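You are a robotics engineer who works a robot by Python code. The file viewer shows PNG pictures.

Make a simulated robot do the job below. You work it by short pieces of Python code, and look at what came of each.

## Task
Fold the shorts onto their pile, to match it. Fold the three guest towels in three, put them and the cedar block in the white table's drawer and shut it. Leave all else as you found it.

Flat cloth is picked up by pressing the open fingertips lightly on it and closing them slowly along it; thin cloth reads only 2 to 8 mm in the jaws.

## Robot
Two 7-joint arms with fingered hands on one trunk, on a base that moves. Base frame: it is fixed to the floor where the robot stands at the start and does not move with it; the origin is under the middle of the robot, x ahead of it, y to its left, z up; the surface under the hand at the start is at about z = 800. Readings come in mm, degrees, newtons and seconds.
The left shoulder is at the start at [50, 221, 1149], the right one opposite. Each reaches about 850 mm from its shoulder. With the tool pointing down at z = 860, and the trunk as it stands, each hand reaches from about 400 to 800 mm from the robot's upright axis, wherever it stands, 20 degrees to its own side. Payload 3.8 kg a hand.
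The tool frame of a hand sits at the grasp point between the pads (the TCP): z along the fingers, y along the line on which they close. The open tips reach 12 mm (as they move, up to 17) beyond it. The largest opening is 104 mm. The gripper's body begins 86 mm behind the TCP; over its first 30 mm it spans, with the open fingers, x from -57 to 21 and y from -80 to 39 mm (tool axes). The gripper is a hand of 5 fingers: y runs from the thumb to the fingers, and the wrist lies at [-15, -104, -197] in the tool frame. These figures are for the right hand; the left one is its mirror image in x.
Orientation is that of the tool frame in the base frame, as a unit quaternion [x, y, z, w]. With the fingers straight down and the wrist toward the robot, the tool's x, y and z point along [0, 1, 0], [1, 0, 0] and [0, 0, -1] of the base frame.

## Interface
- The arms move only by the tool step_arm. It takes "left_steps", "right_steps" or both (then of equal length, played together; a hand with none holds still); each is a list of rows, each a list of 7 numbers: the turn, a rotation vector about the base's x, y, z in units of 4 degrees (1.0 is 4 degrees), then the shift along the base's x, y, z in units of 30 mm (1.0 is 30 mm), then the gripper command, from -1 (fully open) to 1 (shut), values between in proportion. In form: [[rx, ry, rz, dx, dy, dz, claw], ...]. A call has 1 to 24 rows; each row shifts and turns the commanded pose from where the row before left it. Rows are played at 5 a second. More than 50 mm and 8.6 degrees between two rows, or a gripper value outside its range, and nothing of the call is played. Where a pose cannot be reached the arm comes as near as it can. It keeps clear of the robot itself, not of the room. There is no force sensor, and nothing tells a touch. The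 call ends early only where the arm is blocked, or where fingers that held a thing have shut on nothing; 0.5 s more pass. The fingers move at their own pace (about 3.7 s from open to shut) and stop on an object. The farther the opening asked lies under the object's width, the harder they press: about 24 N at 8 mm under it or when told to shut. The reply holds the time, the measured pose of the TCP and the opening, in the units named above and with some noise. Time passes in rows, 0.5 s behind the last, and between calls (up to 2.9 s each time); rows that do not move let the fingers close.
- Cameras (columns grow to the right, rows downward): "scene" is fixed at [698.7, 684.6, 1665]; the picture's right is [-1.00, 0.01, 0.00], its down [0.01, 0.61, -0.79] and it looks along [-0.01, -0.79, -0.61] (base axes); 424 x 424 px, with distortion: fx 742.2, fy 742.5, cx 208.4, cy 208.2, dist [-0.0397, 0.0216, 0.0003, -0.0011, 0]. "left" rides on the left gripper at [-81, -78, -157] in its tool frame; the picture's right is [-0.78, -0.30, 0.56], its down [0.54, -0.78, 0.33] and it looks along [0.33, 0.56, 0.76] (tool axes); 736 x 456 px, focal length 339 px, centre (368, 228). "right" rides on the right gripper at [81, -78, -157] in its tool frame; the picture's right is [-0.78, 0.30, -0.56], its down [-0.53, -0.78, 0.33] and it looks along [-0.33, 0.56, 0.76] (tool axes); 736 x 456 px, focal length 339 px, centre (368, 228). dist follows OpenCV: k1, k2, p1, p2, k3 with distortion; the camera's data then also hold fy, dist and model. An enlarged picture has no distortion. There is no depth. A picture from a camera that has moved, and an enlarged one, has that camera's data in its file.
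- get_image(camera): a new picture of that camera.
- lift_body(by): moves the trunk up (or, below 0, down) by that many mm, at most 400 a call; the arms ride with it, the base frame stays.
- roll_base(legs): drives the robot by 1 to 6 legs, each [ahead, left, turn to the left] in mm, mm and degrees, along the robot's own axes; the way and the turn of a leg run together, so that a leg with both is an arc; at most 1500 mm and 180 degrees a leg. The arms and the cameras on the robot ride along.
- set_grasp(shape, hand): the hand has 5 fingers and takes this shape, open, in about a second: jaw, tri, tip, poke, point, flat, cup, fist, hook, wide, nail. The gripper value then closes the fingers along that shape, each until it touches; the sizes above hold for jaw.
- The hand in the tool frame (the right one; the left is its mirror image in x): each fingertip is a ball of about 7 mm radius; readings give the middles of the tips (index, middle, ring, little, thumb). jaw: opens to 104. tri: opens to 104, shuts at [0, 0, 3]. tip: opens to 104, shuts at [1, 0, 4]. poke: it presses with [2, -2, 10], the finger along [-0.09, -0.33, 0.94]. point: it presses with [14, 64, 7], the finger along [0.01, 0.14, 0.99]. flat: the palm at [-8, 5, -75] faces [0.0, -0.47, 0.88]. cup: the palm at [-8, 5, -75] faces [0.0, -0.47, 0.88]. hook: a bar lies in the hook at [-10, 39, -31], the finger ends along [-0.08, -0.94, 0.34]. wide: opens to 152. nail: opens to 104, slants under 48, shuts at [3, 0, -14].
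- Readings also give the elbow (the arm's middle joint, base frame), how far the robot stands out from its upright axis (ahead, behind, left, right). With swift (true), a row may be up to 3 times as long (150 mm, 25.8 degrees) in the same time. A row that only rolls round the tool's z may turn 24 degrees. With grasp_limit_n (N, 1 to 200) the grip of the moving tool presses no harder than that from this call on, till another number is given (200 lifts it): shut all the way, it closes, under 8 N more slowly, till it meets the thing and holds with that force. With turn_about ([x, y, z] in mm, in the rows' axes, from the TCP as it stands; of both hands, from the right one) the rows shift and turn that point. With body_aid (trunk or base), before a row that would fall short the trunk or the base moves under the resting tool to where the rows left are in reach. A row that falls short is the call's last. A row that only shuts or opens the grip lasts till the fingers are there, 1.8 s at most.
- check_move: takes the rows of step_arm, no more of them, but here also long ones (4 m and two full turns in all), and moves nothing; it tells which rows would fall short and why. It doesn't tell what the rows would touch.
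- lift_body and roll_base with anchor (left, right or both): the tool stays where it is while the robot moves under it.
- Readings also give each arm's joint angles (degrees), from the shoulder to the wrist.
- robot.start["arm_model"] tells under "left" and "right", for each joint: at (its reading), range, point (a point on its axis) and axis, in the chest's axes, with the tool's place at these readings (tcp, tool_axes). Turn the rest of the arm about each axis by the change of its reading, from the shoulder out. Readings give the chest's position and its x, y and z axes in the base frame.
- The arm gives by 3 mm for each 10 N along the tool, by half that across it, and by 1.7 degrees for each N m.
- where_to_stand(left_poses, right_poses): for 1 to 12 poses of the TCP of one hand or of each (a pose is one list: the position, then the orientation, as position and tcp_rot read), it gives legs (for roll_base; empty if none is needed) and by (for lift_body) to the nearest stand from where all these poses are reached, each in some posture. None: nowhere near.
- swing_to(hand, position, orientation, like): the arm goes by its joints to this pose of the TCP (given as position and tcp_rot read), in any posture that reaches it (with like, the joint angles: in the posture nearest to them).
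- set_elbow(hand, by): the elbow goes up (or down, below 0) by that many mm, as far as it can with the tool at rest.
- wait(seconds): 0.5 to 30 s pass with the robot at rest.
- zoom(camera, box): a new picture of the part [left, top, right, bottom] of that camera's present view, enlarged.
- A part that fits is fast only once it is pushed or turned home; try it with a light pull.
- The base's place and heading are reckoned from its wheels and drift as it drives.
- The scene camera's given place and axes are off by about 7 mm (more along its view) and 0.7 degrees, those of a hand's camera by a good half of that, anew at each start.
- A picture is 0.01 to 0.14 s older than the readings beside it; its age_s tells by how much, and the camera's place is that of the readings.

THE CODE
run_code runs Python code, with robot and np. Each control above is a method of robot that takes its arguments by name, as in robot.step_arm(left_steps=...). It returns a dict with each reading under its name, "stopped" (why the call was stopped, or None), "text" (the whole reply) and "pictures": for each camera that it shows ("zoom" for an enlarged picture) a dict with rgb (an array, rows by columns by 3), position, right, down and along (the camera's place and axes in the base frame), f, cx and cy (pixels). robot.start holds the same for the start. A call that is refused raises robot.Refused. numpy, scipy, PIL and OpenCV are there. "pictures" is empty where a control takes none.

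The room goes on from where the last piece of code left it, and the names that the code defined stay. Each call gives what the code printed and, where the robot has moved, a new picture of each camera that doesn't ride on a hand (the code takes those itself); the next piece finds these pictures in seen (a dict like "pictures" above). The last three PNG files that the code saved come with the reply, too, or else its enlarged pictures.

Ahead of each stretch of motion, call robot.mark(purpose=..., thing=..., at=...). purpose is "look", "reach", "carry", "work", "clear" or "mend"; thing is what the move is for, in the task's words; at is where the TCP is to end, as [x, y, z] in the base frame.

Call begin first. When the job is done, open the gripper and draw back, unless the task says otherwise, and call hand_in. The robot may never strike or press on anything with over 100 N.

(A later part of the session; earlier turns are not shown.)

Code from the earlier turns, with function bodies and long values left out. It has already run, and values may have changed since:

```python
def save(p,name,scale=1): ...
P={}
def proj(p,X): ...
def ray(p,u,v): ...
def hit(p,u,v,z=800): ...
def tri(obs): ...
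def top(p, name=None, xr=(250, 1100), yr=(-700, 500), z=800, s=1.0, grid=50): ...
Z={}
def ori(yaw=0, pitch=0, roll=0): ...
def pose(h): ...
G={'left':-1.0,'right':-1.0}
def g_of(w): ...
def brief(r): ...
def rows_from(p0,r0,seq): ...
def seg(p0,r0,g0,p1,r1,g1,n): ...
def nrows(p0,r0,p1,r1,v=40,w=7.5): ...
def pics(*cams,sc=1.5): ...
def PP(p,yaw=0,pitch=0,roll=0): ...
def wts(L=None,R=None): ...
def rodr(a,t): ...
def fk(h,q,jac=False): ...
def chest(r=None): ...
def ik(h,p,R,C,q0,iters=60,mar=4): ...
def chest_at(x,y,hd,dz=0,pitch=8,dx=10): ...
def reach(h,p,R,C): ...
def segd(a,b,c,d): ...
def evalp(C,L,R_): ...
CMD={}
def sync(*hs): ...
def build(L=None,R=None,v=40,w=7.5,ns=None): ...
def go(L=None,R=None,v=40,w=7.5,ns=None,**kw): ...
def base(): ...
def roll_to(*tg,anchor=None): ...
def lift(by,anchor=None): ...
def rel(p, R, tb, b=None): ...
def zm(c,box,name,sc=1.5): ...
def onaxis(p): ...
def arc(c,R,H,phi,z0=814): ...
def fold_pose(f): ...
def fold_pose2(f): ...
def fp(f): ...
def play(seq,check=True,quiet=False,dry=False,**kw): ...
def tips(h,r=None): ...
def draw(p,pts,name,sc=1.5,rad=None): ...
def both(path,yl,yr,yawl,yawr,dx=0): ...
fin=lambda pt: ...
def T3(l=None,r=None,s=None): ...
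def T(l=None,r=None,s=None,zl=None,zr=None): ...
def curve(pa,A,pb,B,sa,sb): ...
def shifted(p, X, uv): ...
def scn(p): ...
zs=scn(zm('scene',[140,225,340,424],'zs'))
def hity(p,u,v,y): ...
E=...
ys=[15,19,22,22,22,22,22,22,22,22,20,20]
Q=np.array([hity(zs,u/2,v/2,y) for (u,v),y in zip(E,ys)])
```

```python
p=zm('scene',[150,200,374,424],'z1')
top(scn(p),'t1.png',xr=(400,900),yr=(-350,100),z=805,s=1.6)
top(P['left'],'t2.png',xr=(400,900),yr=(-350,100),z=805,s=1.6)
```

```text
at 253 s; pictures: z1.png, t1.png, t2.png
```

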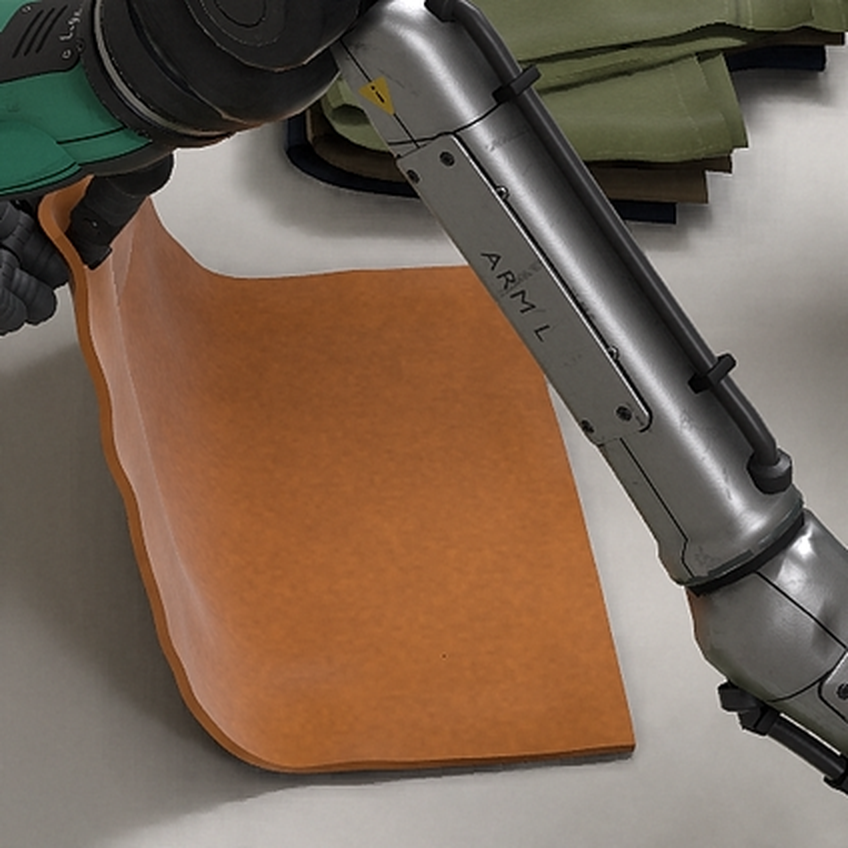

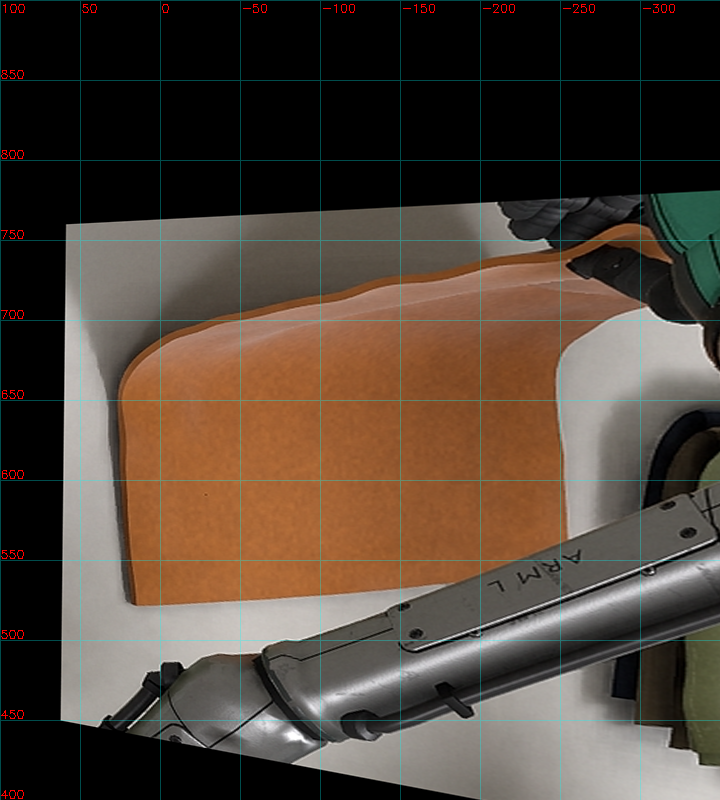

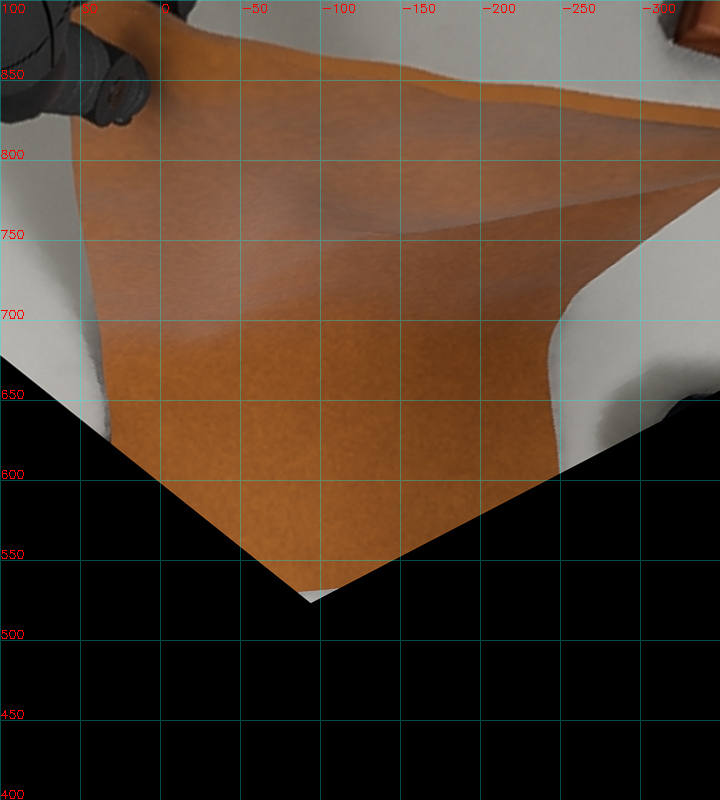

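```python
robot.mark(purpose='work',thing='orange guest towel',at=[745,19,868])
L=[([830,24,958],ori(-22,0,-10)),([818,24,932],ori(-22,3,-10)),([775,21,897],ori(-20,12,-10)),([745,19,868],ori(-18,20,-8))]
R=[([840,-203,958],ori(-68,-10)),([830,-203,934],ori(-68,-10)),([788,-207,899],ori(-72,-14)),([757,-209,870],ori(-76,-18))]
r=go(L,R,v=[22,18,18,18])
if r: pics('left','right')
```

```text
CHECK n=16 ['right hand would fall short: row 7 (row 7: the arm is stretched; short by 22.0 mm and 0.0 degrees; another posture of the arm reaches the last pose; with body_aid the robot looks for a place from which the rows are in reach)']
at 253 s; pictures: scene
```

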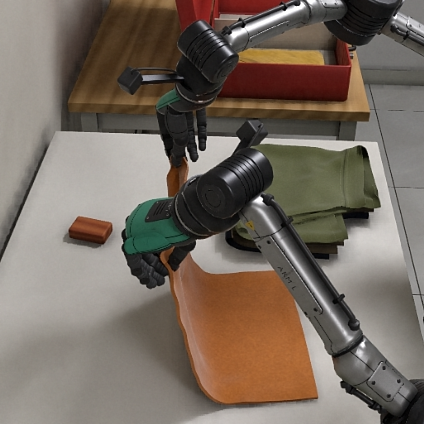

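```python
for xr,pt,yw in [(826,-10,-68),(832,-5,-62),(836,0,-60),(830,0,-66)]:
    L=[([825,23,960],ori(-22,0,-10)),([815,23,932],ori(-22,3,-10)),([775,21,897],ori(-20,12,-10)),([745,19,868],ori(-18,20,-8))]
    R=[([xr,-204,960],ori(yw,pt)),([xr-8,-204,934],ori(yw,pt)),([788,-207,899],ori(-70,-12)),([757,-209,870],ori(-76,-18))]
    print(xr,pt,yw,go(L,R,v=[22,18,18,18],dry=True))
```

```text
CHECK n=15 ['every row is in reach']
826 -10 -68 True
CHECK n=15 ['every row is in reach']
832 -5 -62 True
CHECK n=15 ['every row is in reach']
836 0 -60 True
CHECK n=15 ['every row is in reach']
830 0 -66 True
at 253 s; pictures: scene
```

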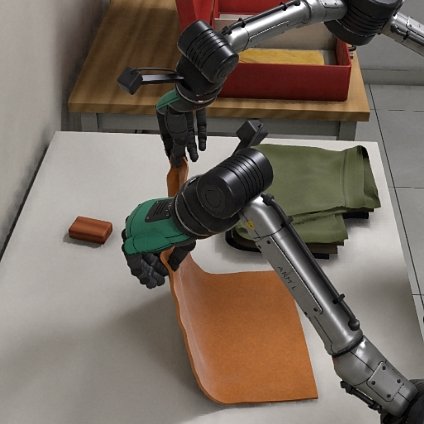

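```python
robot.mark(purpose='work',thing='orange guest towel',at=[745,19,868])
L=[([825,23,960],ori(-22,0,-10)),([815,23,932],ori(-22,3,-10)),([775,21,897],ori(-20,12,-10)),([745,19,868],ori(-18,20,-8))]
R=[([832,-204,960],ori(-64,-5)),([826,-204,934],ori(-64,-5)),([788,-207,899],ori(-70,-12)),([757,-209,870],ori(-76,-18))]
r=go(L,R,v=[20,15,16,16])
if r: pics('left','right')
```

```text
left [745.8  19.2 866. ] ypr [-17.7  19.8  -8.2] w 0.0 q [44, 42, -33, 107, 41, -53, 24] el [340, 286, 922]
right [ 756.6 -210.   869.2] ypr [-75.9 -18.1  -0.1] w 3.4 q [104, 16, -98, 63, 80, -96, 122] el [485, -392, 1113]
t 257.0 base [127.6, -117.7, -0.1] chest [156.8, -117.3, 1108.2] trunk [-184.0, 273.0] out [670.0, 390.0, 480.0, 360.0] stopped: None
err {'left': [0.8, 0.2, -2.0], 'right': [-0.4, -1.0, -0.8]}
at 257 s; pictures: scene, left.png, right.png
```

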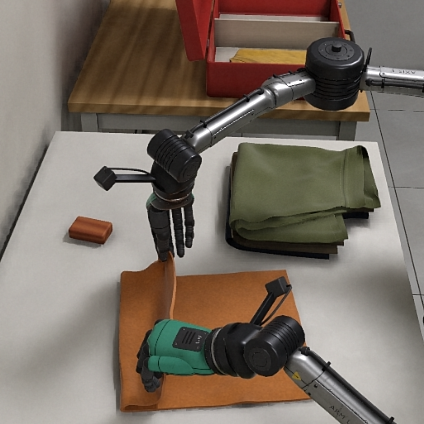

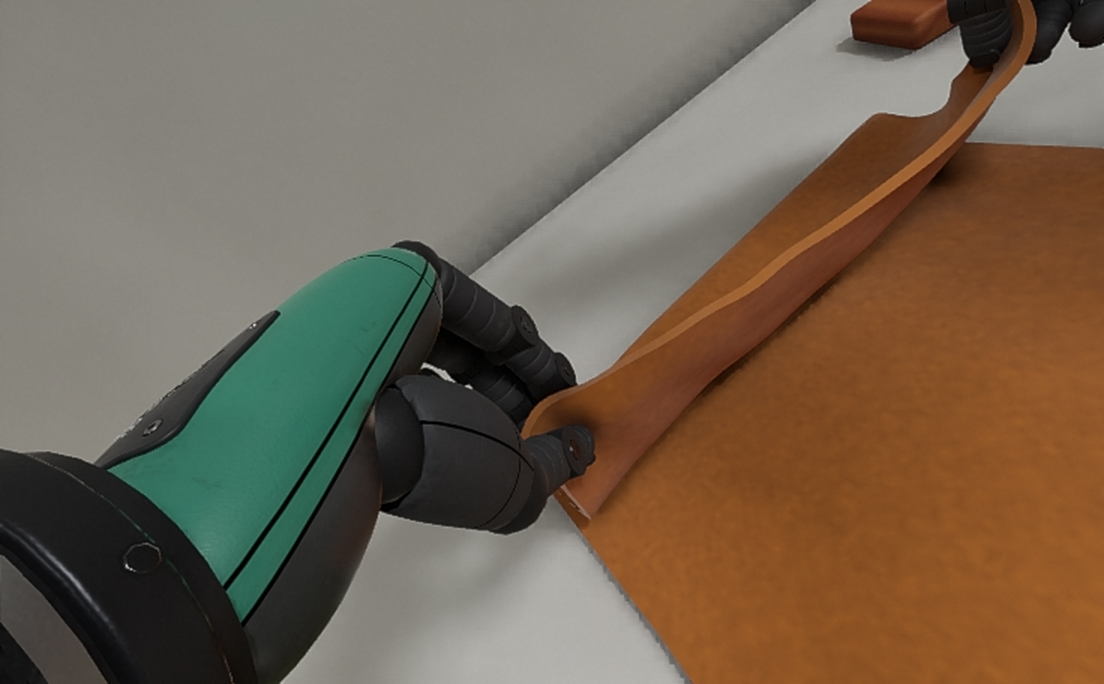

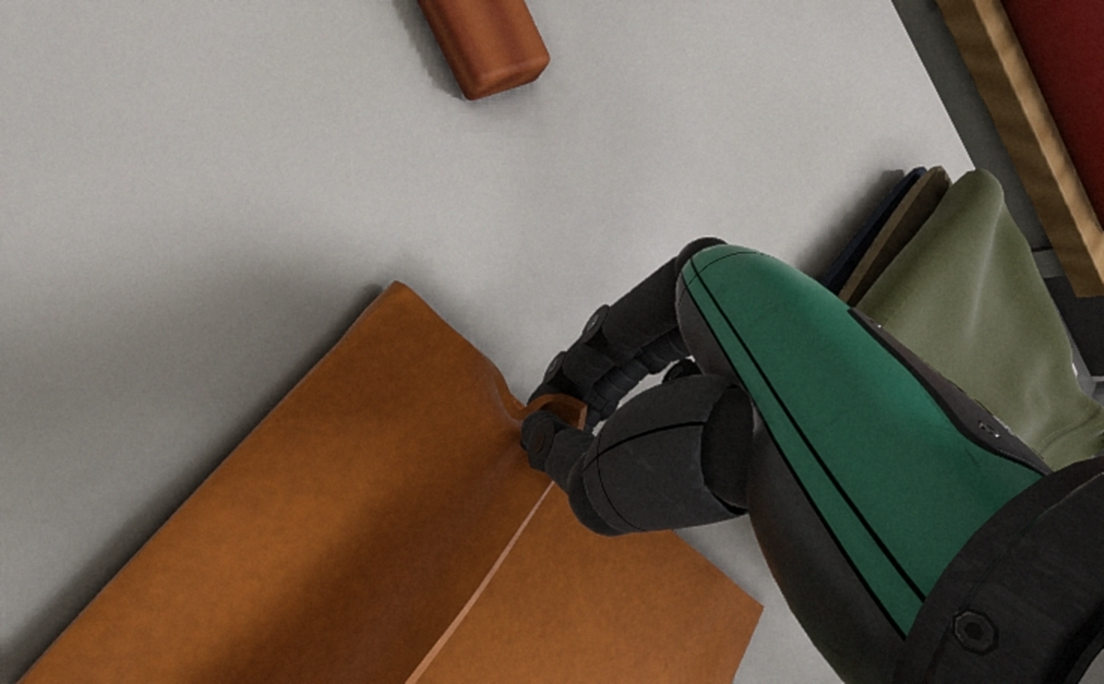

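```python
p=zm('scene',[100,200,324,424],'z1')
top(scn(p),'t1.png',xr=(480,900),yr=(-350,100),z=807,s=1.8)
top(P['right'],'t2.png',xr=(480,900),yr=(-350,100),z=807,s=1.8)
```

```text
at 257 s; pictures: z1.png, t1.png, t2.png
```

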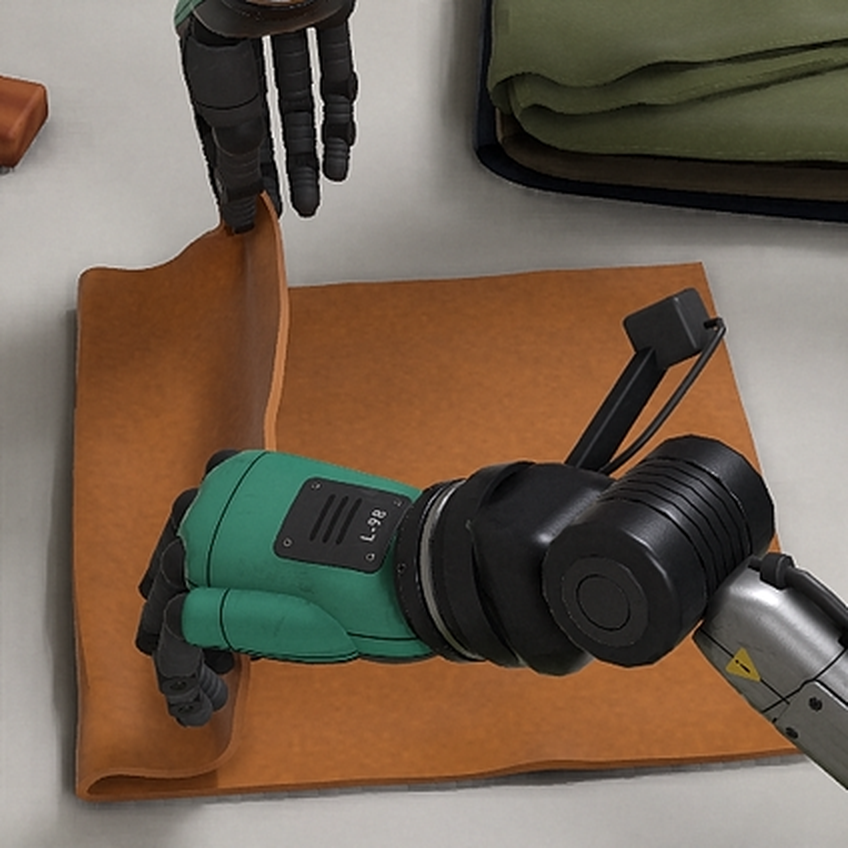

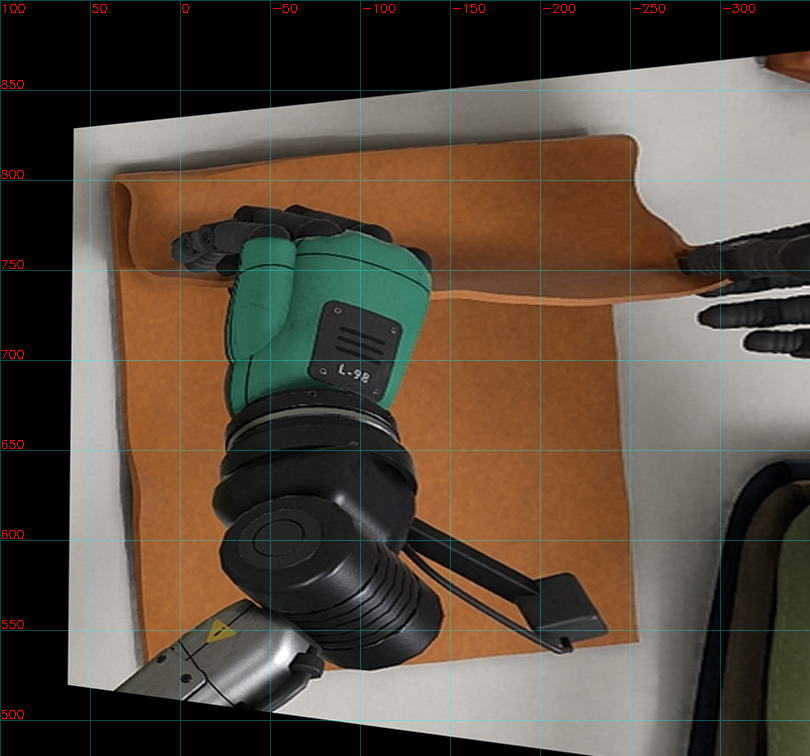

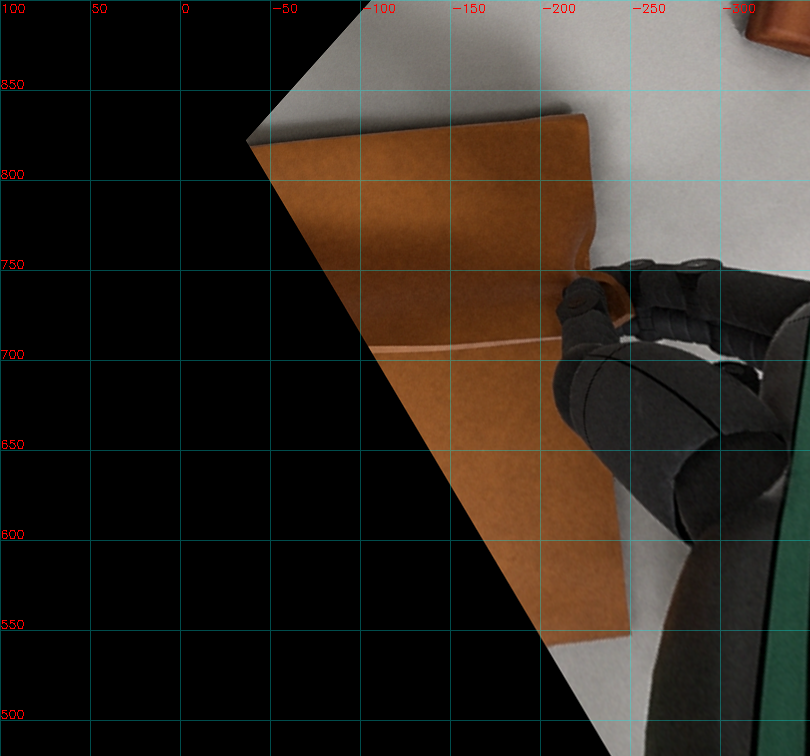

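```python
robot.mark(purpose='work',thing='orange guest towel',at=[699,16,829])
L=[([718,17,843],ori(-14,27,-6)),([699,16,829],ori(-12,32,-5))]
R=[([730,-211,843],ori(-80,-22)),([711,-214,826],ori(-82,-25))]
r=go(L,R,v=[12,10])
if r: pics('left','right'); zm('scene',[100,200,324,424],'z1')
```

```text
left [699.6  16.4 827.6] ypr [-12.   31.9  -4.9] w 0.0 q [21, 40, -28, 120, 7, -43, 40] el [260, 282, 876]
right [ 711.1 -215.2  824.6] ypr [-82.  -25.   -0.3] w 3.4 q [100, 27, -97, 78, 82, -91, 134] el [470, -443, 1092]
t 259.2 base [127.7, -117.7, -0.1] chest [156.7, -117.2, 1108.3] trunk [-184.0, 273.0] out [620.0, 390.0, 480.0, 400.0] stopped: None
err {'left': [0.6, 0.4, -1.4], 'right': [0.1, -1.2, -1.4]}
at 259 s; pictures: scene, left.png, right.png, z1.png
```

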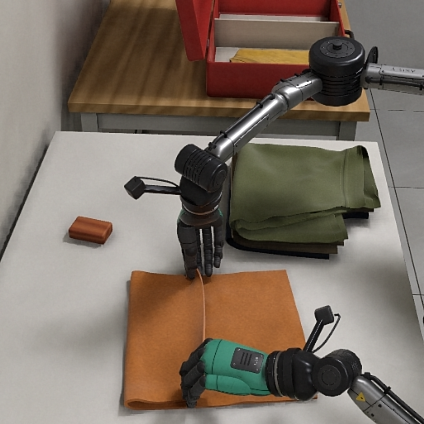

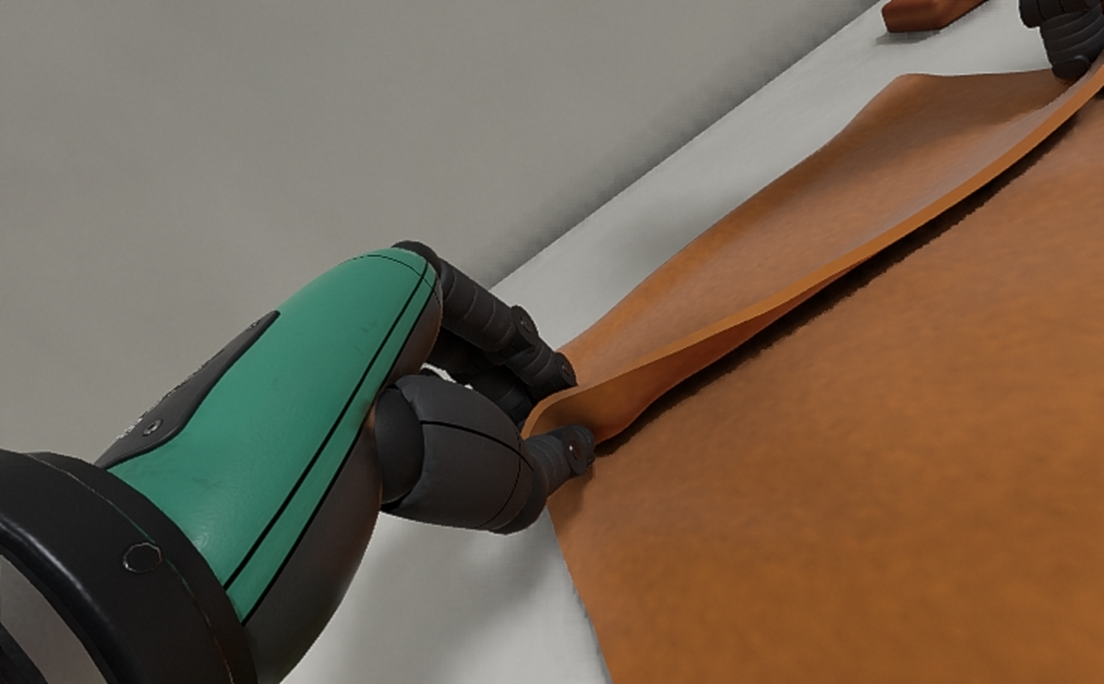

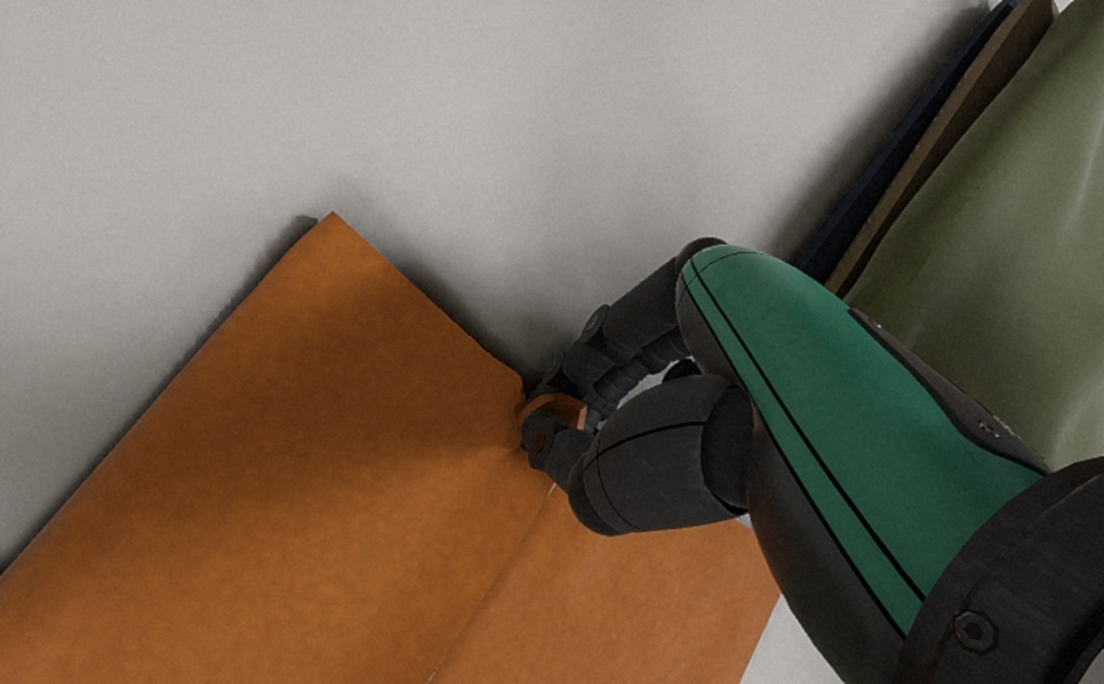

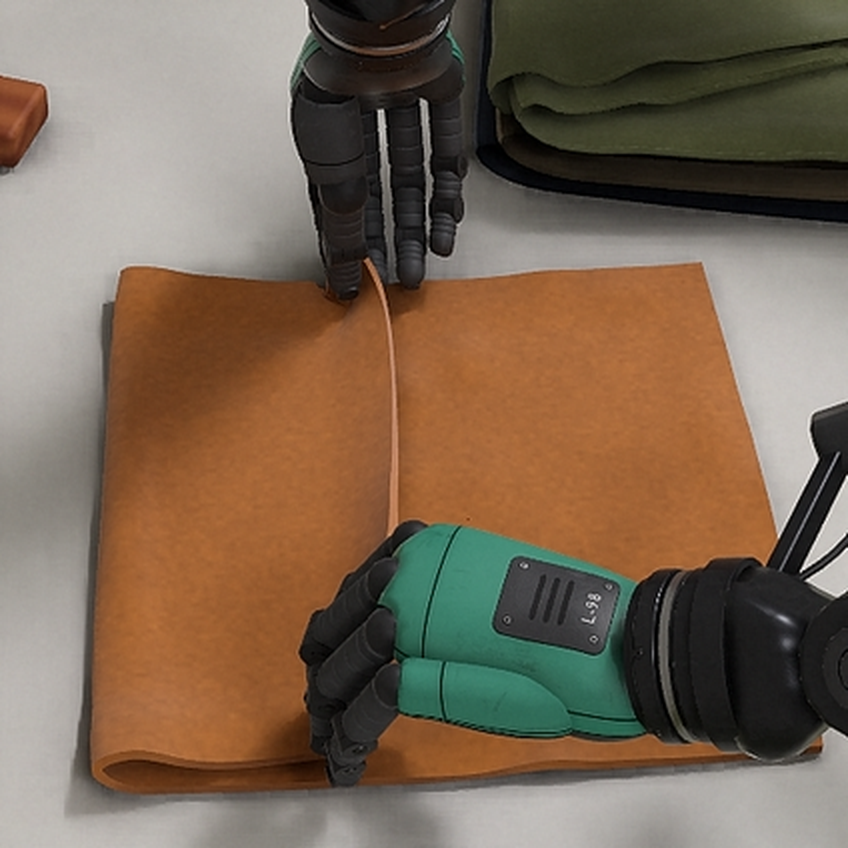

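```python
robot.mark(purpose='clear',thing='orange guest towel',at=[672,18,875])
g=g_of(40)
L=[([688,17,832],ori(-12,30,-5),g),([674,18,840],ori(-11,26,-4),g),([660,16,880],ori(-10,18,-3),g)]
R=[([711,-222,831],ori(-82,-23),g),([708,-234,842],ori(-80,-18),g),([695,-234,885],ori(-66,-10),g)]
L2=[([554,-1,850],ori(-5,0,0),g)]; R2=[([574,-228,850],ori(13,0,0),g)]
print(go(L+L2,R+R2,v=[10,10,20,30],ns=[7,2,2,0],dry=True))
r=go(L,R,v=[10,10,20],ns=[7,2,2])
if r: pics('left','right'); zm('scene',[100,200,324,424],'z1')
```

```text
CHECK n=23 ['every row is in reach']
True
left [659.5  15.5 877.8] ypr [-10.   17.9  -2.9] w 38.8 q [32, 41, -28, 129, 21, -72, 39] el [301, 287, 897]
right [ 695.4 -235.1  883.6] ypr [-66.   -9.8  -0.2] w 39.5 q [110, 27, -102, 89, 76, -99, 126] el [467, -446, 1135]
t 262.1 base [127.6, -117.7, -0.1] chest [156.7, -117.1, 1108.4] trunk [-184.0, 273.0] out [610.0, 390.0, 480.0, 400.0] stopped: None
err {'left': [-0.5, -0.5, -2.2], 'right': [0.4, -1.1, -1.4]}
at 262 s; pictures: scene, left.png, right.png, z1.png
```

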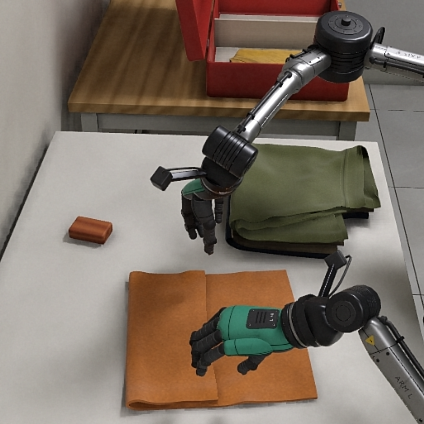

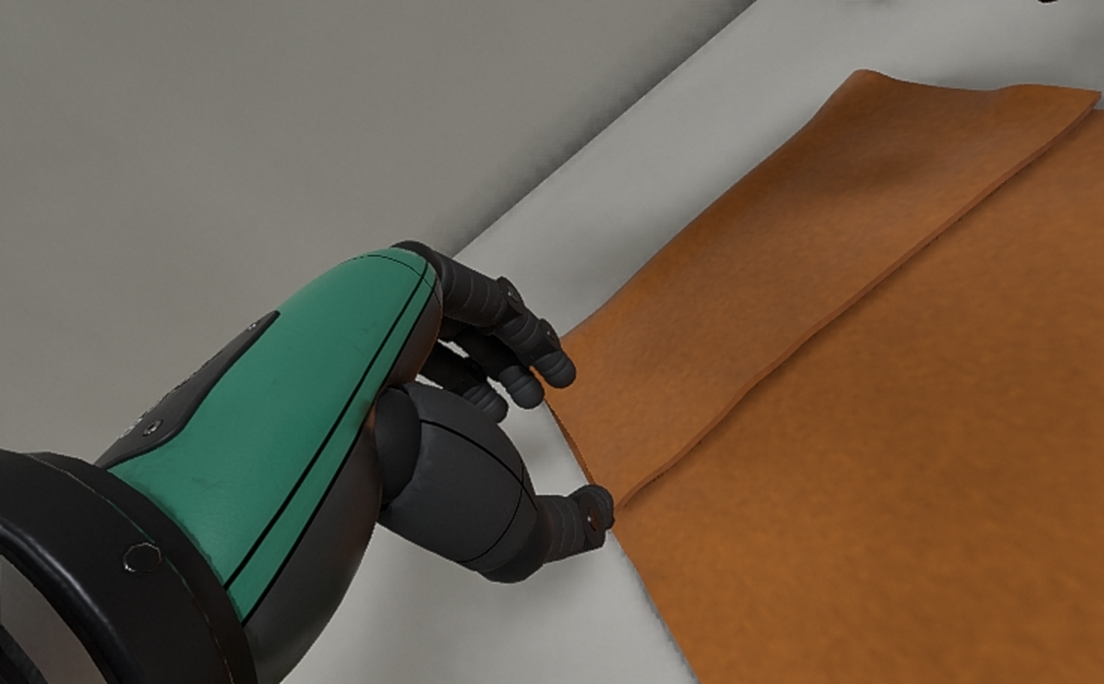

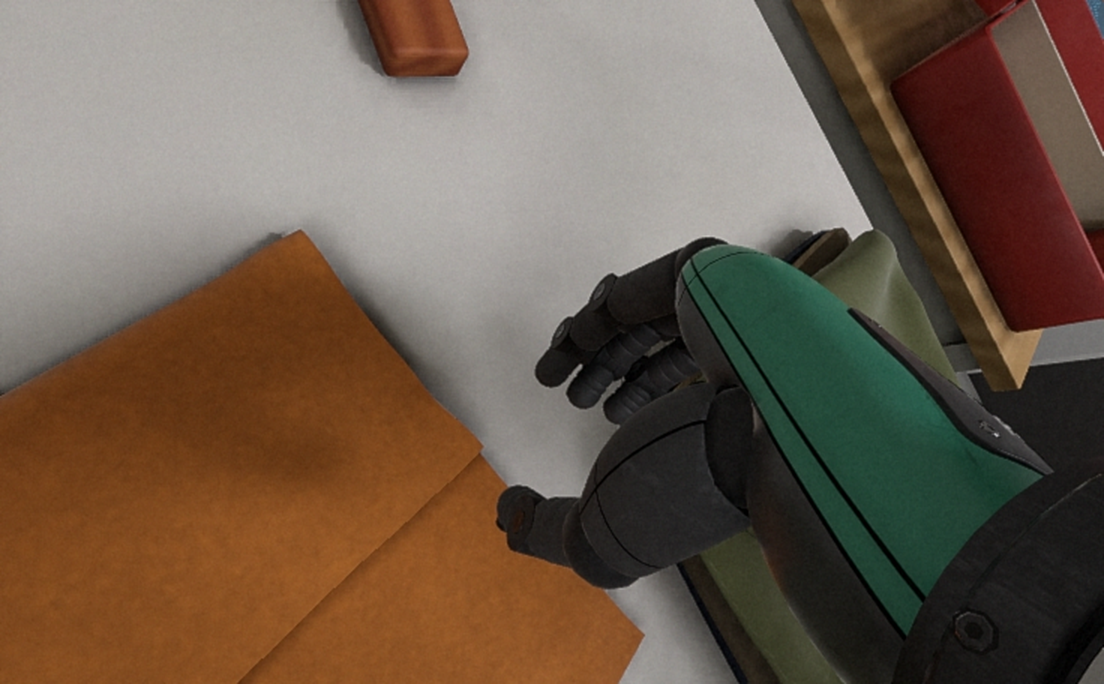

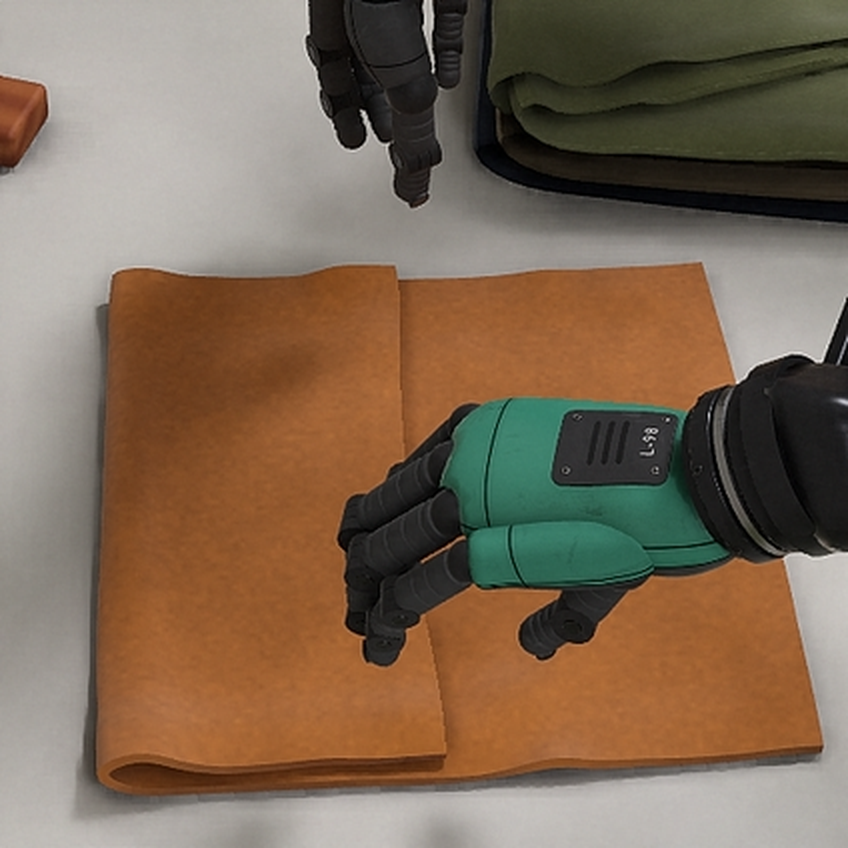

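```python
p=scn(Z['z1'])
pts={'nearL':(822,747,806),'nearR':(703,263,806),'flapL':(445,755,810),'flapR':(395,266,810),'foldL':(98,772,812),'foldR':(111,275,814)}
for k,(u,v,z) in pts.items(): print(k,hit(p,u/2,v/2,z).round(1))
for k,(u,v,z) in {'nearR':(644,634,806),'flapR':(483,446,810),'foldR':(301,231,815)}.items(): print('right',k,hit(P['right'],u/1.5,v/1.5,z).round(1))
for k,(u,v,z) in {'flapL':(620,505,810),'flapR':(1100,92,810),'foldR':(862,70,815)}.items(): print('left',k,hit(P['left'],u/1.5,v/1.5,z).round(1))
robot.mark(purpose='reach',thing='orange guest towel',at=[554,-1,845])
r=go([([554,-1,845],ori(-5,0,0),g)],[([640,-230,885],ori(-35,-4,0),g),([574,-228,845],ori(13,0,0),g)],v=30,dry=True)
```

```text
nearL [523.   16.8 806. ]
nearR [ 542.4 -254.6  806. ]
flapL [665.6  22.1 810. ]
flapR [ 682.5 -249.7  810. ]
foldL [794.9  30.1 812. ]
foldR [ 809.9 -240.7  814. ]
right nearR [ 547.9 -250.6  806. ]
right flapR [ 690.7 -236.9  810. ]
right foldR [ 820.3 -224.8  815. ]
left flapL [667.3  24.3 810. ]
left flapR [ 694.4 -245.3  810. ]
left foldR [ 815.2 -235.5  815. ]
CHECK n=12 ['every row is in reach']
at 262 s; pictures: scene
```

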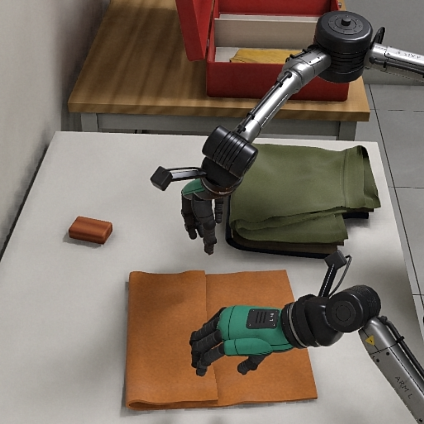

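```python
r=go([([610,8,875],ori(-8,8,-1),g),([556,0,845],ori(-5,0,0),g)],[([640,-230,885],ori(-28,-4,0),g),([578,-228,845],ori(13,0,0),g)],v=30)
if r:
    pics('left','right')
    print(tips('left').round(0)); print(tips('right').round(0))
    for h in ['left','right']:
        T=tips(h); T[:,2]=806
        draw(P[h],T[[0,1,2,4]],h+'.png',1.5,rad=7)
```

```text
left [5.558e+02 6.000e-01 8.433e+02] ypr [-4.9 -0.3 -0. ] w 38.8 q [32, 38, -35, 139, 22, -99, 47] el [303, 271, 884]
right [ 578.6 -228.4  843.4] ypr [13.2  0.1 -0.2] w 39.5 q [114, 57, -114, 134, 47, -63, 78] el [378, -567, 1127]
t 264.9 base [127.6, -117.7, -0.1] chest [157.0, -117.3, 1107.7] trunk [-184.0, 273.0] out [520.0, 390.0, 460.0, 520.0] stopped: None
err {'left': [-0.2, 0.6, -1.7], 'right': [0.6, -0.4, -1.6]}
[[583.  -8. 839.]
 [584.   9. 839.]
 [584.  25. 843.]
 [590.  40. 855.]
 [528.   3. 841.]]
[[ 604. -216.  839.]
 [ 607. -233.  839.]
 [ 612. -248.  844.]
 [ 617. -263.  856.]
 [ 552. -236.  840.]]
at 265 s; pictures: scene, left.png, right.png
```

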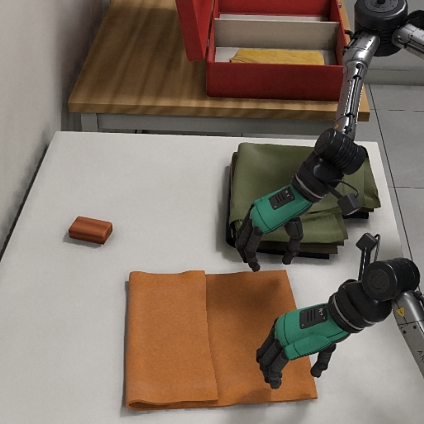

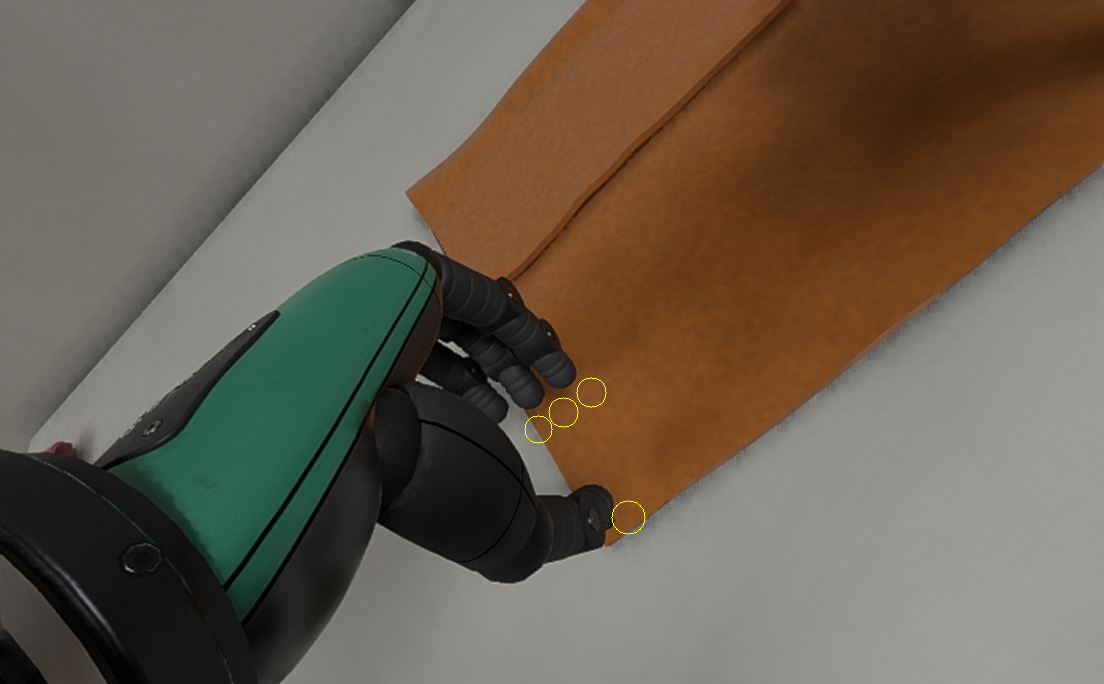

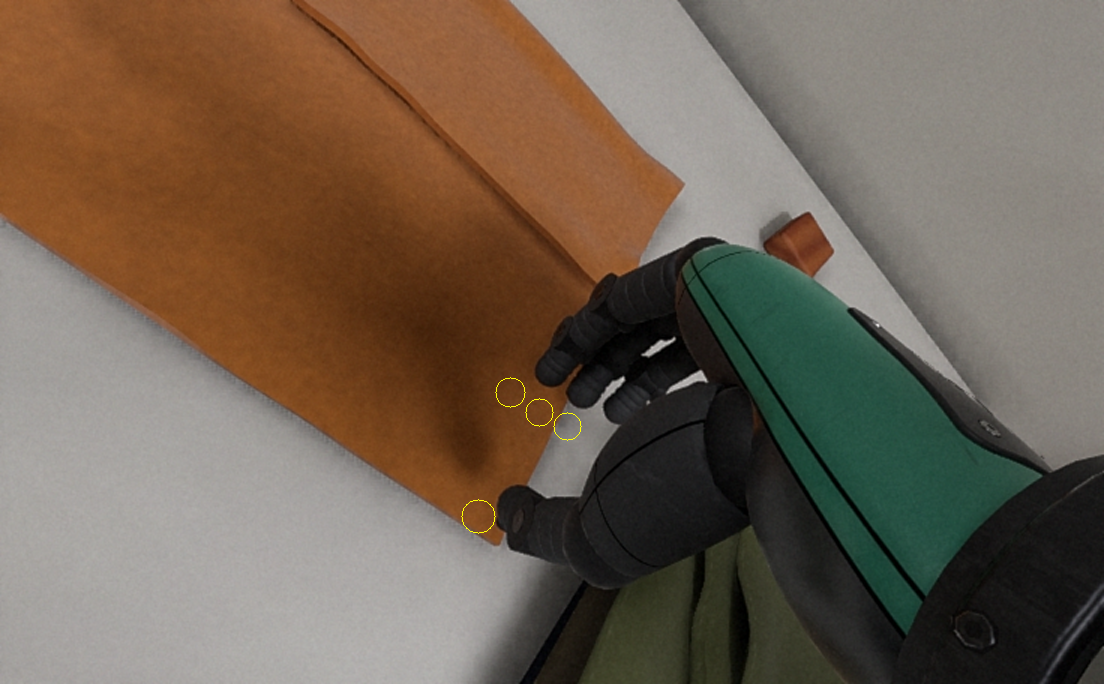

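```python
robot.mark(purpose='reach',thing='orange guest towel',at=[556,0,814])
r=go([([556,0,824],None),([556,0,813.5],None)],[([578,-227,824],None),([578,-227,813.5],None)],v=[12,5])
r=go([(None,None,1.0),(None,None,1.0)],[(None,None,1.0),(None,None,1.0)],ns=[9,2])
pics('left','right'); zm('scene',[170,220,374,424],'z1')
```

```text
left [556.5   0.  815.3] ypr [-4.9  0.2  0. ] w 39.9 q [28, 39, -36, 137, 18, -94, 47] el [287, 275, 880]
right [ 579.  -228.   814.9] ypr [13.1  0.2 -0.1] w 40.1 q [109, 56, -116, 132, 42, -61, 80] el [384, -564, 1113]
t 266.4 base [127.6, -117.7, -0.1] chest [155.9, -117.4, 1107.9] trunk [-184.0, 273.0] out [520.0, 390.0, 460.0, 520.0] stopped: None
err {'left': [0.5, 0.0, 1.8], 'right': [1.0, -1.0, 1.4]}
left [5.568e+02 5.000e-01 8.150e+02] ypr [-4.8  0.2  0. ] w 8.0 q [28, 39, -36, 137, 18, -94, 48] el [287, 275, 880]
right [ 578.4 -226.8  814.3] ypr [13.1  0.3 -0. ] w 9.3 q [109, 56, -116, 132, 41, -61, 80] el [384, -564, 1112]
t 269.7 base [127.7, -117.6, -0.1] chest [156.1, -117.1, 1107.8] trunk [-184.0, 273.0] out [500.0, 390.0, 460.0, 520.0] stopped: None
err {'left': [0.8, 0.5, 1.5], 'right': [0.4, 0.2, 0.8]}
at 270 s; pictures: scene, left.png, right.png, z1.png
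```

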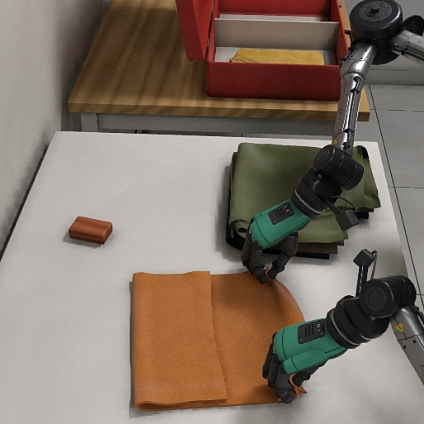

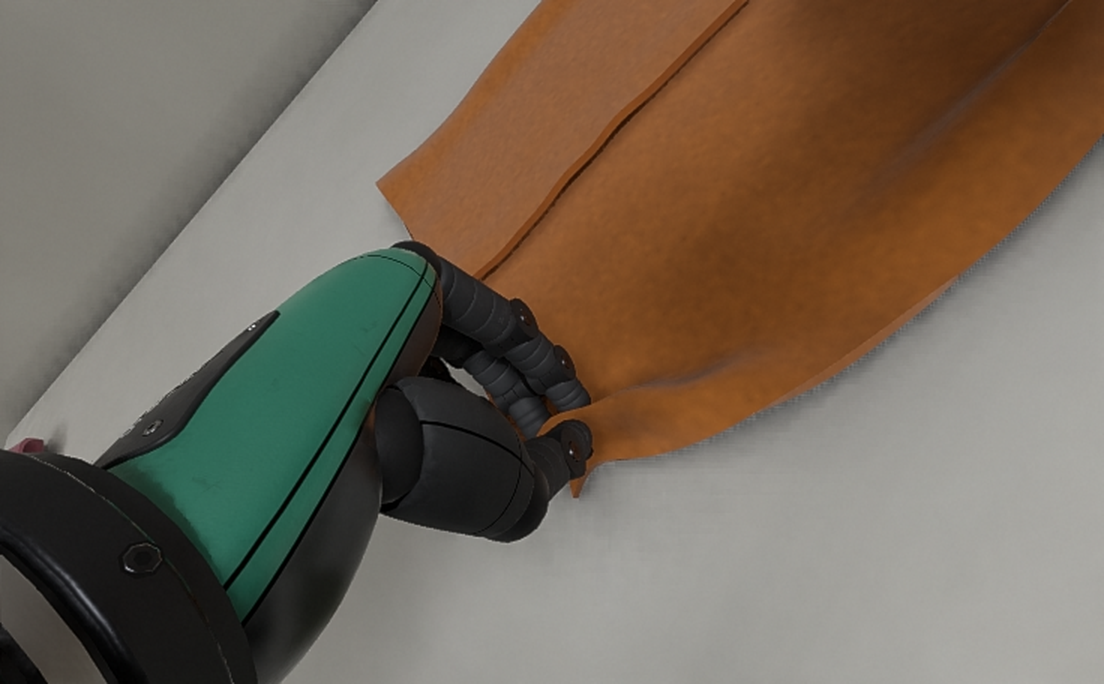

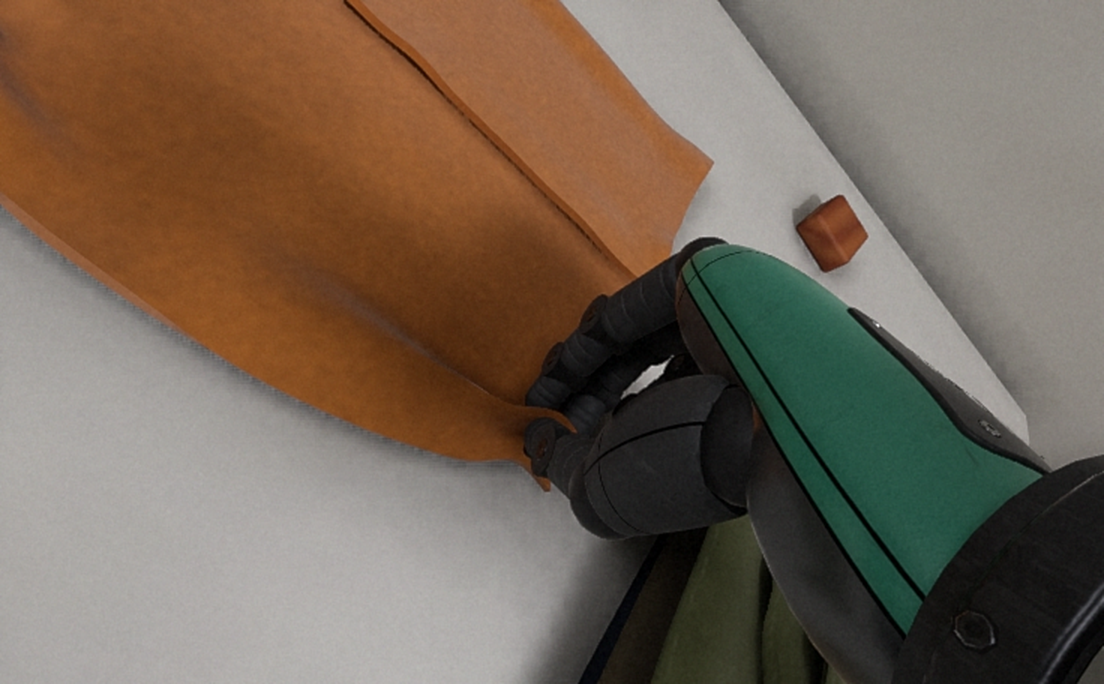

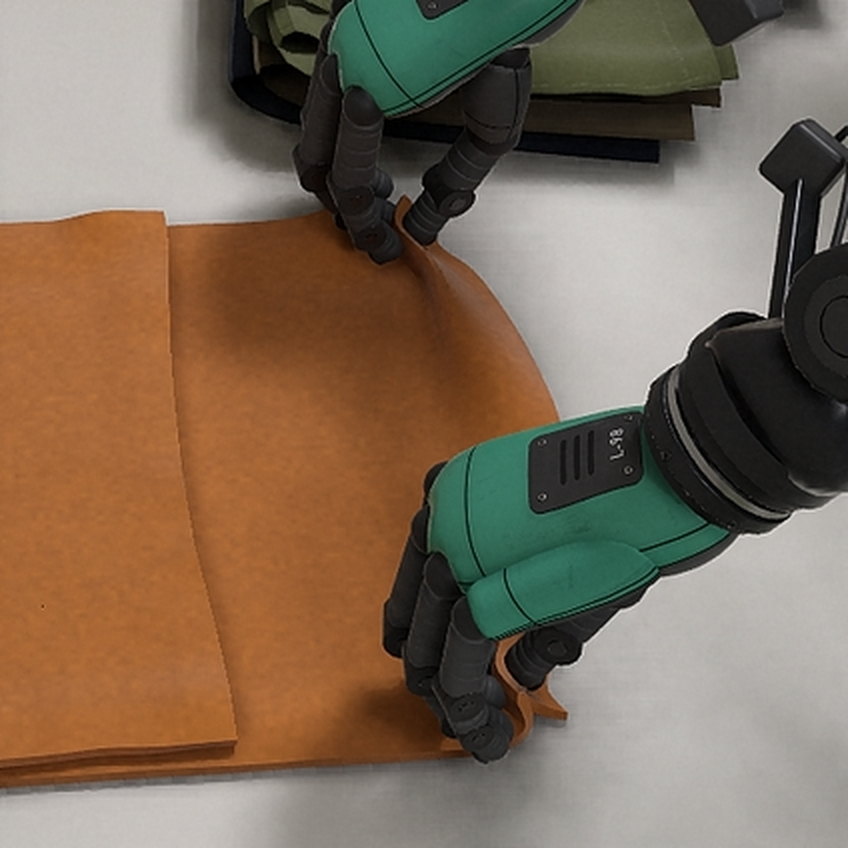

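```python
robot.mark(purpose='work',thing='orange guest towel',at=[690,10,858])
def uvp(O,a,u,v,z):
    a=np.radians(a); return [O[0]+u*np.cos(a)+v*np.sin(a),O[1]+u*np.sin(a)-v*np.cos(a),z]
path=[(10,832,0),(36,852,0),(66,878,-3),(92,886,-8),(118,872,-12),(136,856,-15)]
L=[(uvp((556,0),3.8,u,0,z),ori(-5,pt)) for u,z,pt in path]
R=[(uvp((578,-227),3.8,u-1,0,z),ori(13,pt)) for u,z,pt in path]
r=go(L,R,v=[9,14,16,16,16,14])
if r: pics('left','right'); zm('scene',[100,200,324,424],'z1')
```

```text
left [691.6   9.4 854.3] ypr [ -4.8 -15.    0.1] w 2.3 q [56, 24, -35, 97, 34, -102, 32] el [408, 205, 925]
right [ 712.8 -218.   854.7] ypr [ 13.2 -14.9   0.1] w 5.0 q [111, 35, -108, 90, 82, -62, 45] el [449, -483, 1136]
t 273.3 base [127.6, -117.7, -0.1] chest [156.7, -117.2, 1108.2] trunk [-184.0, 273.0] out [650.0, 390.0, 400.0, 440.0] stopped: None
err {'left': [-0.1, 0.4, -1.7], 'right': [0.1, 0.1, -1.3]}
at 273 s; pictures: scene, left.png, right.png, z1.png
```

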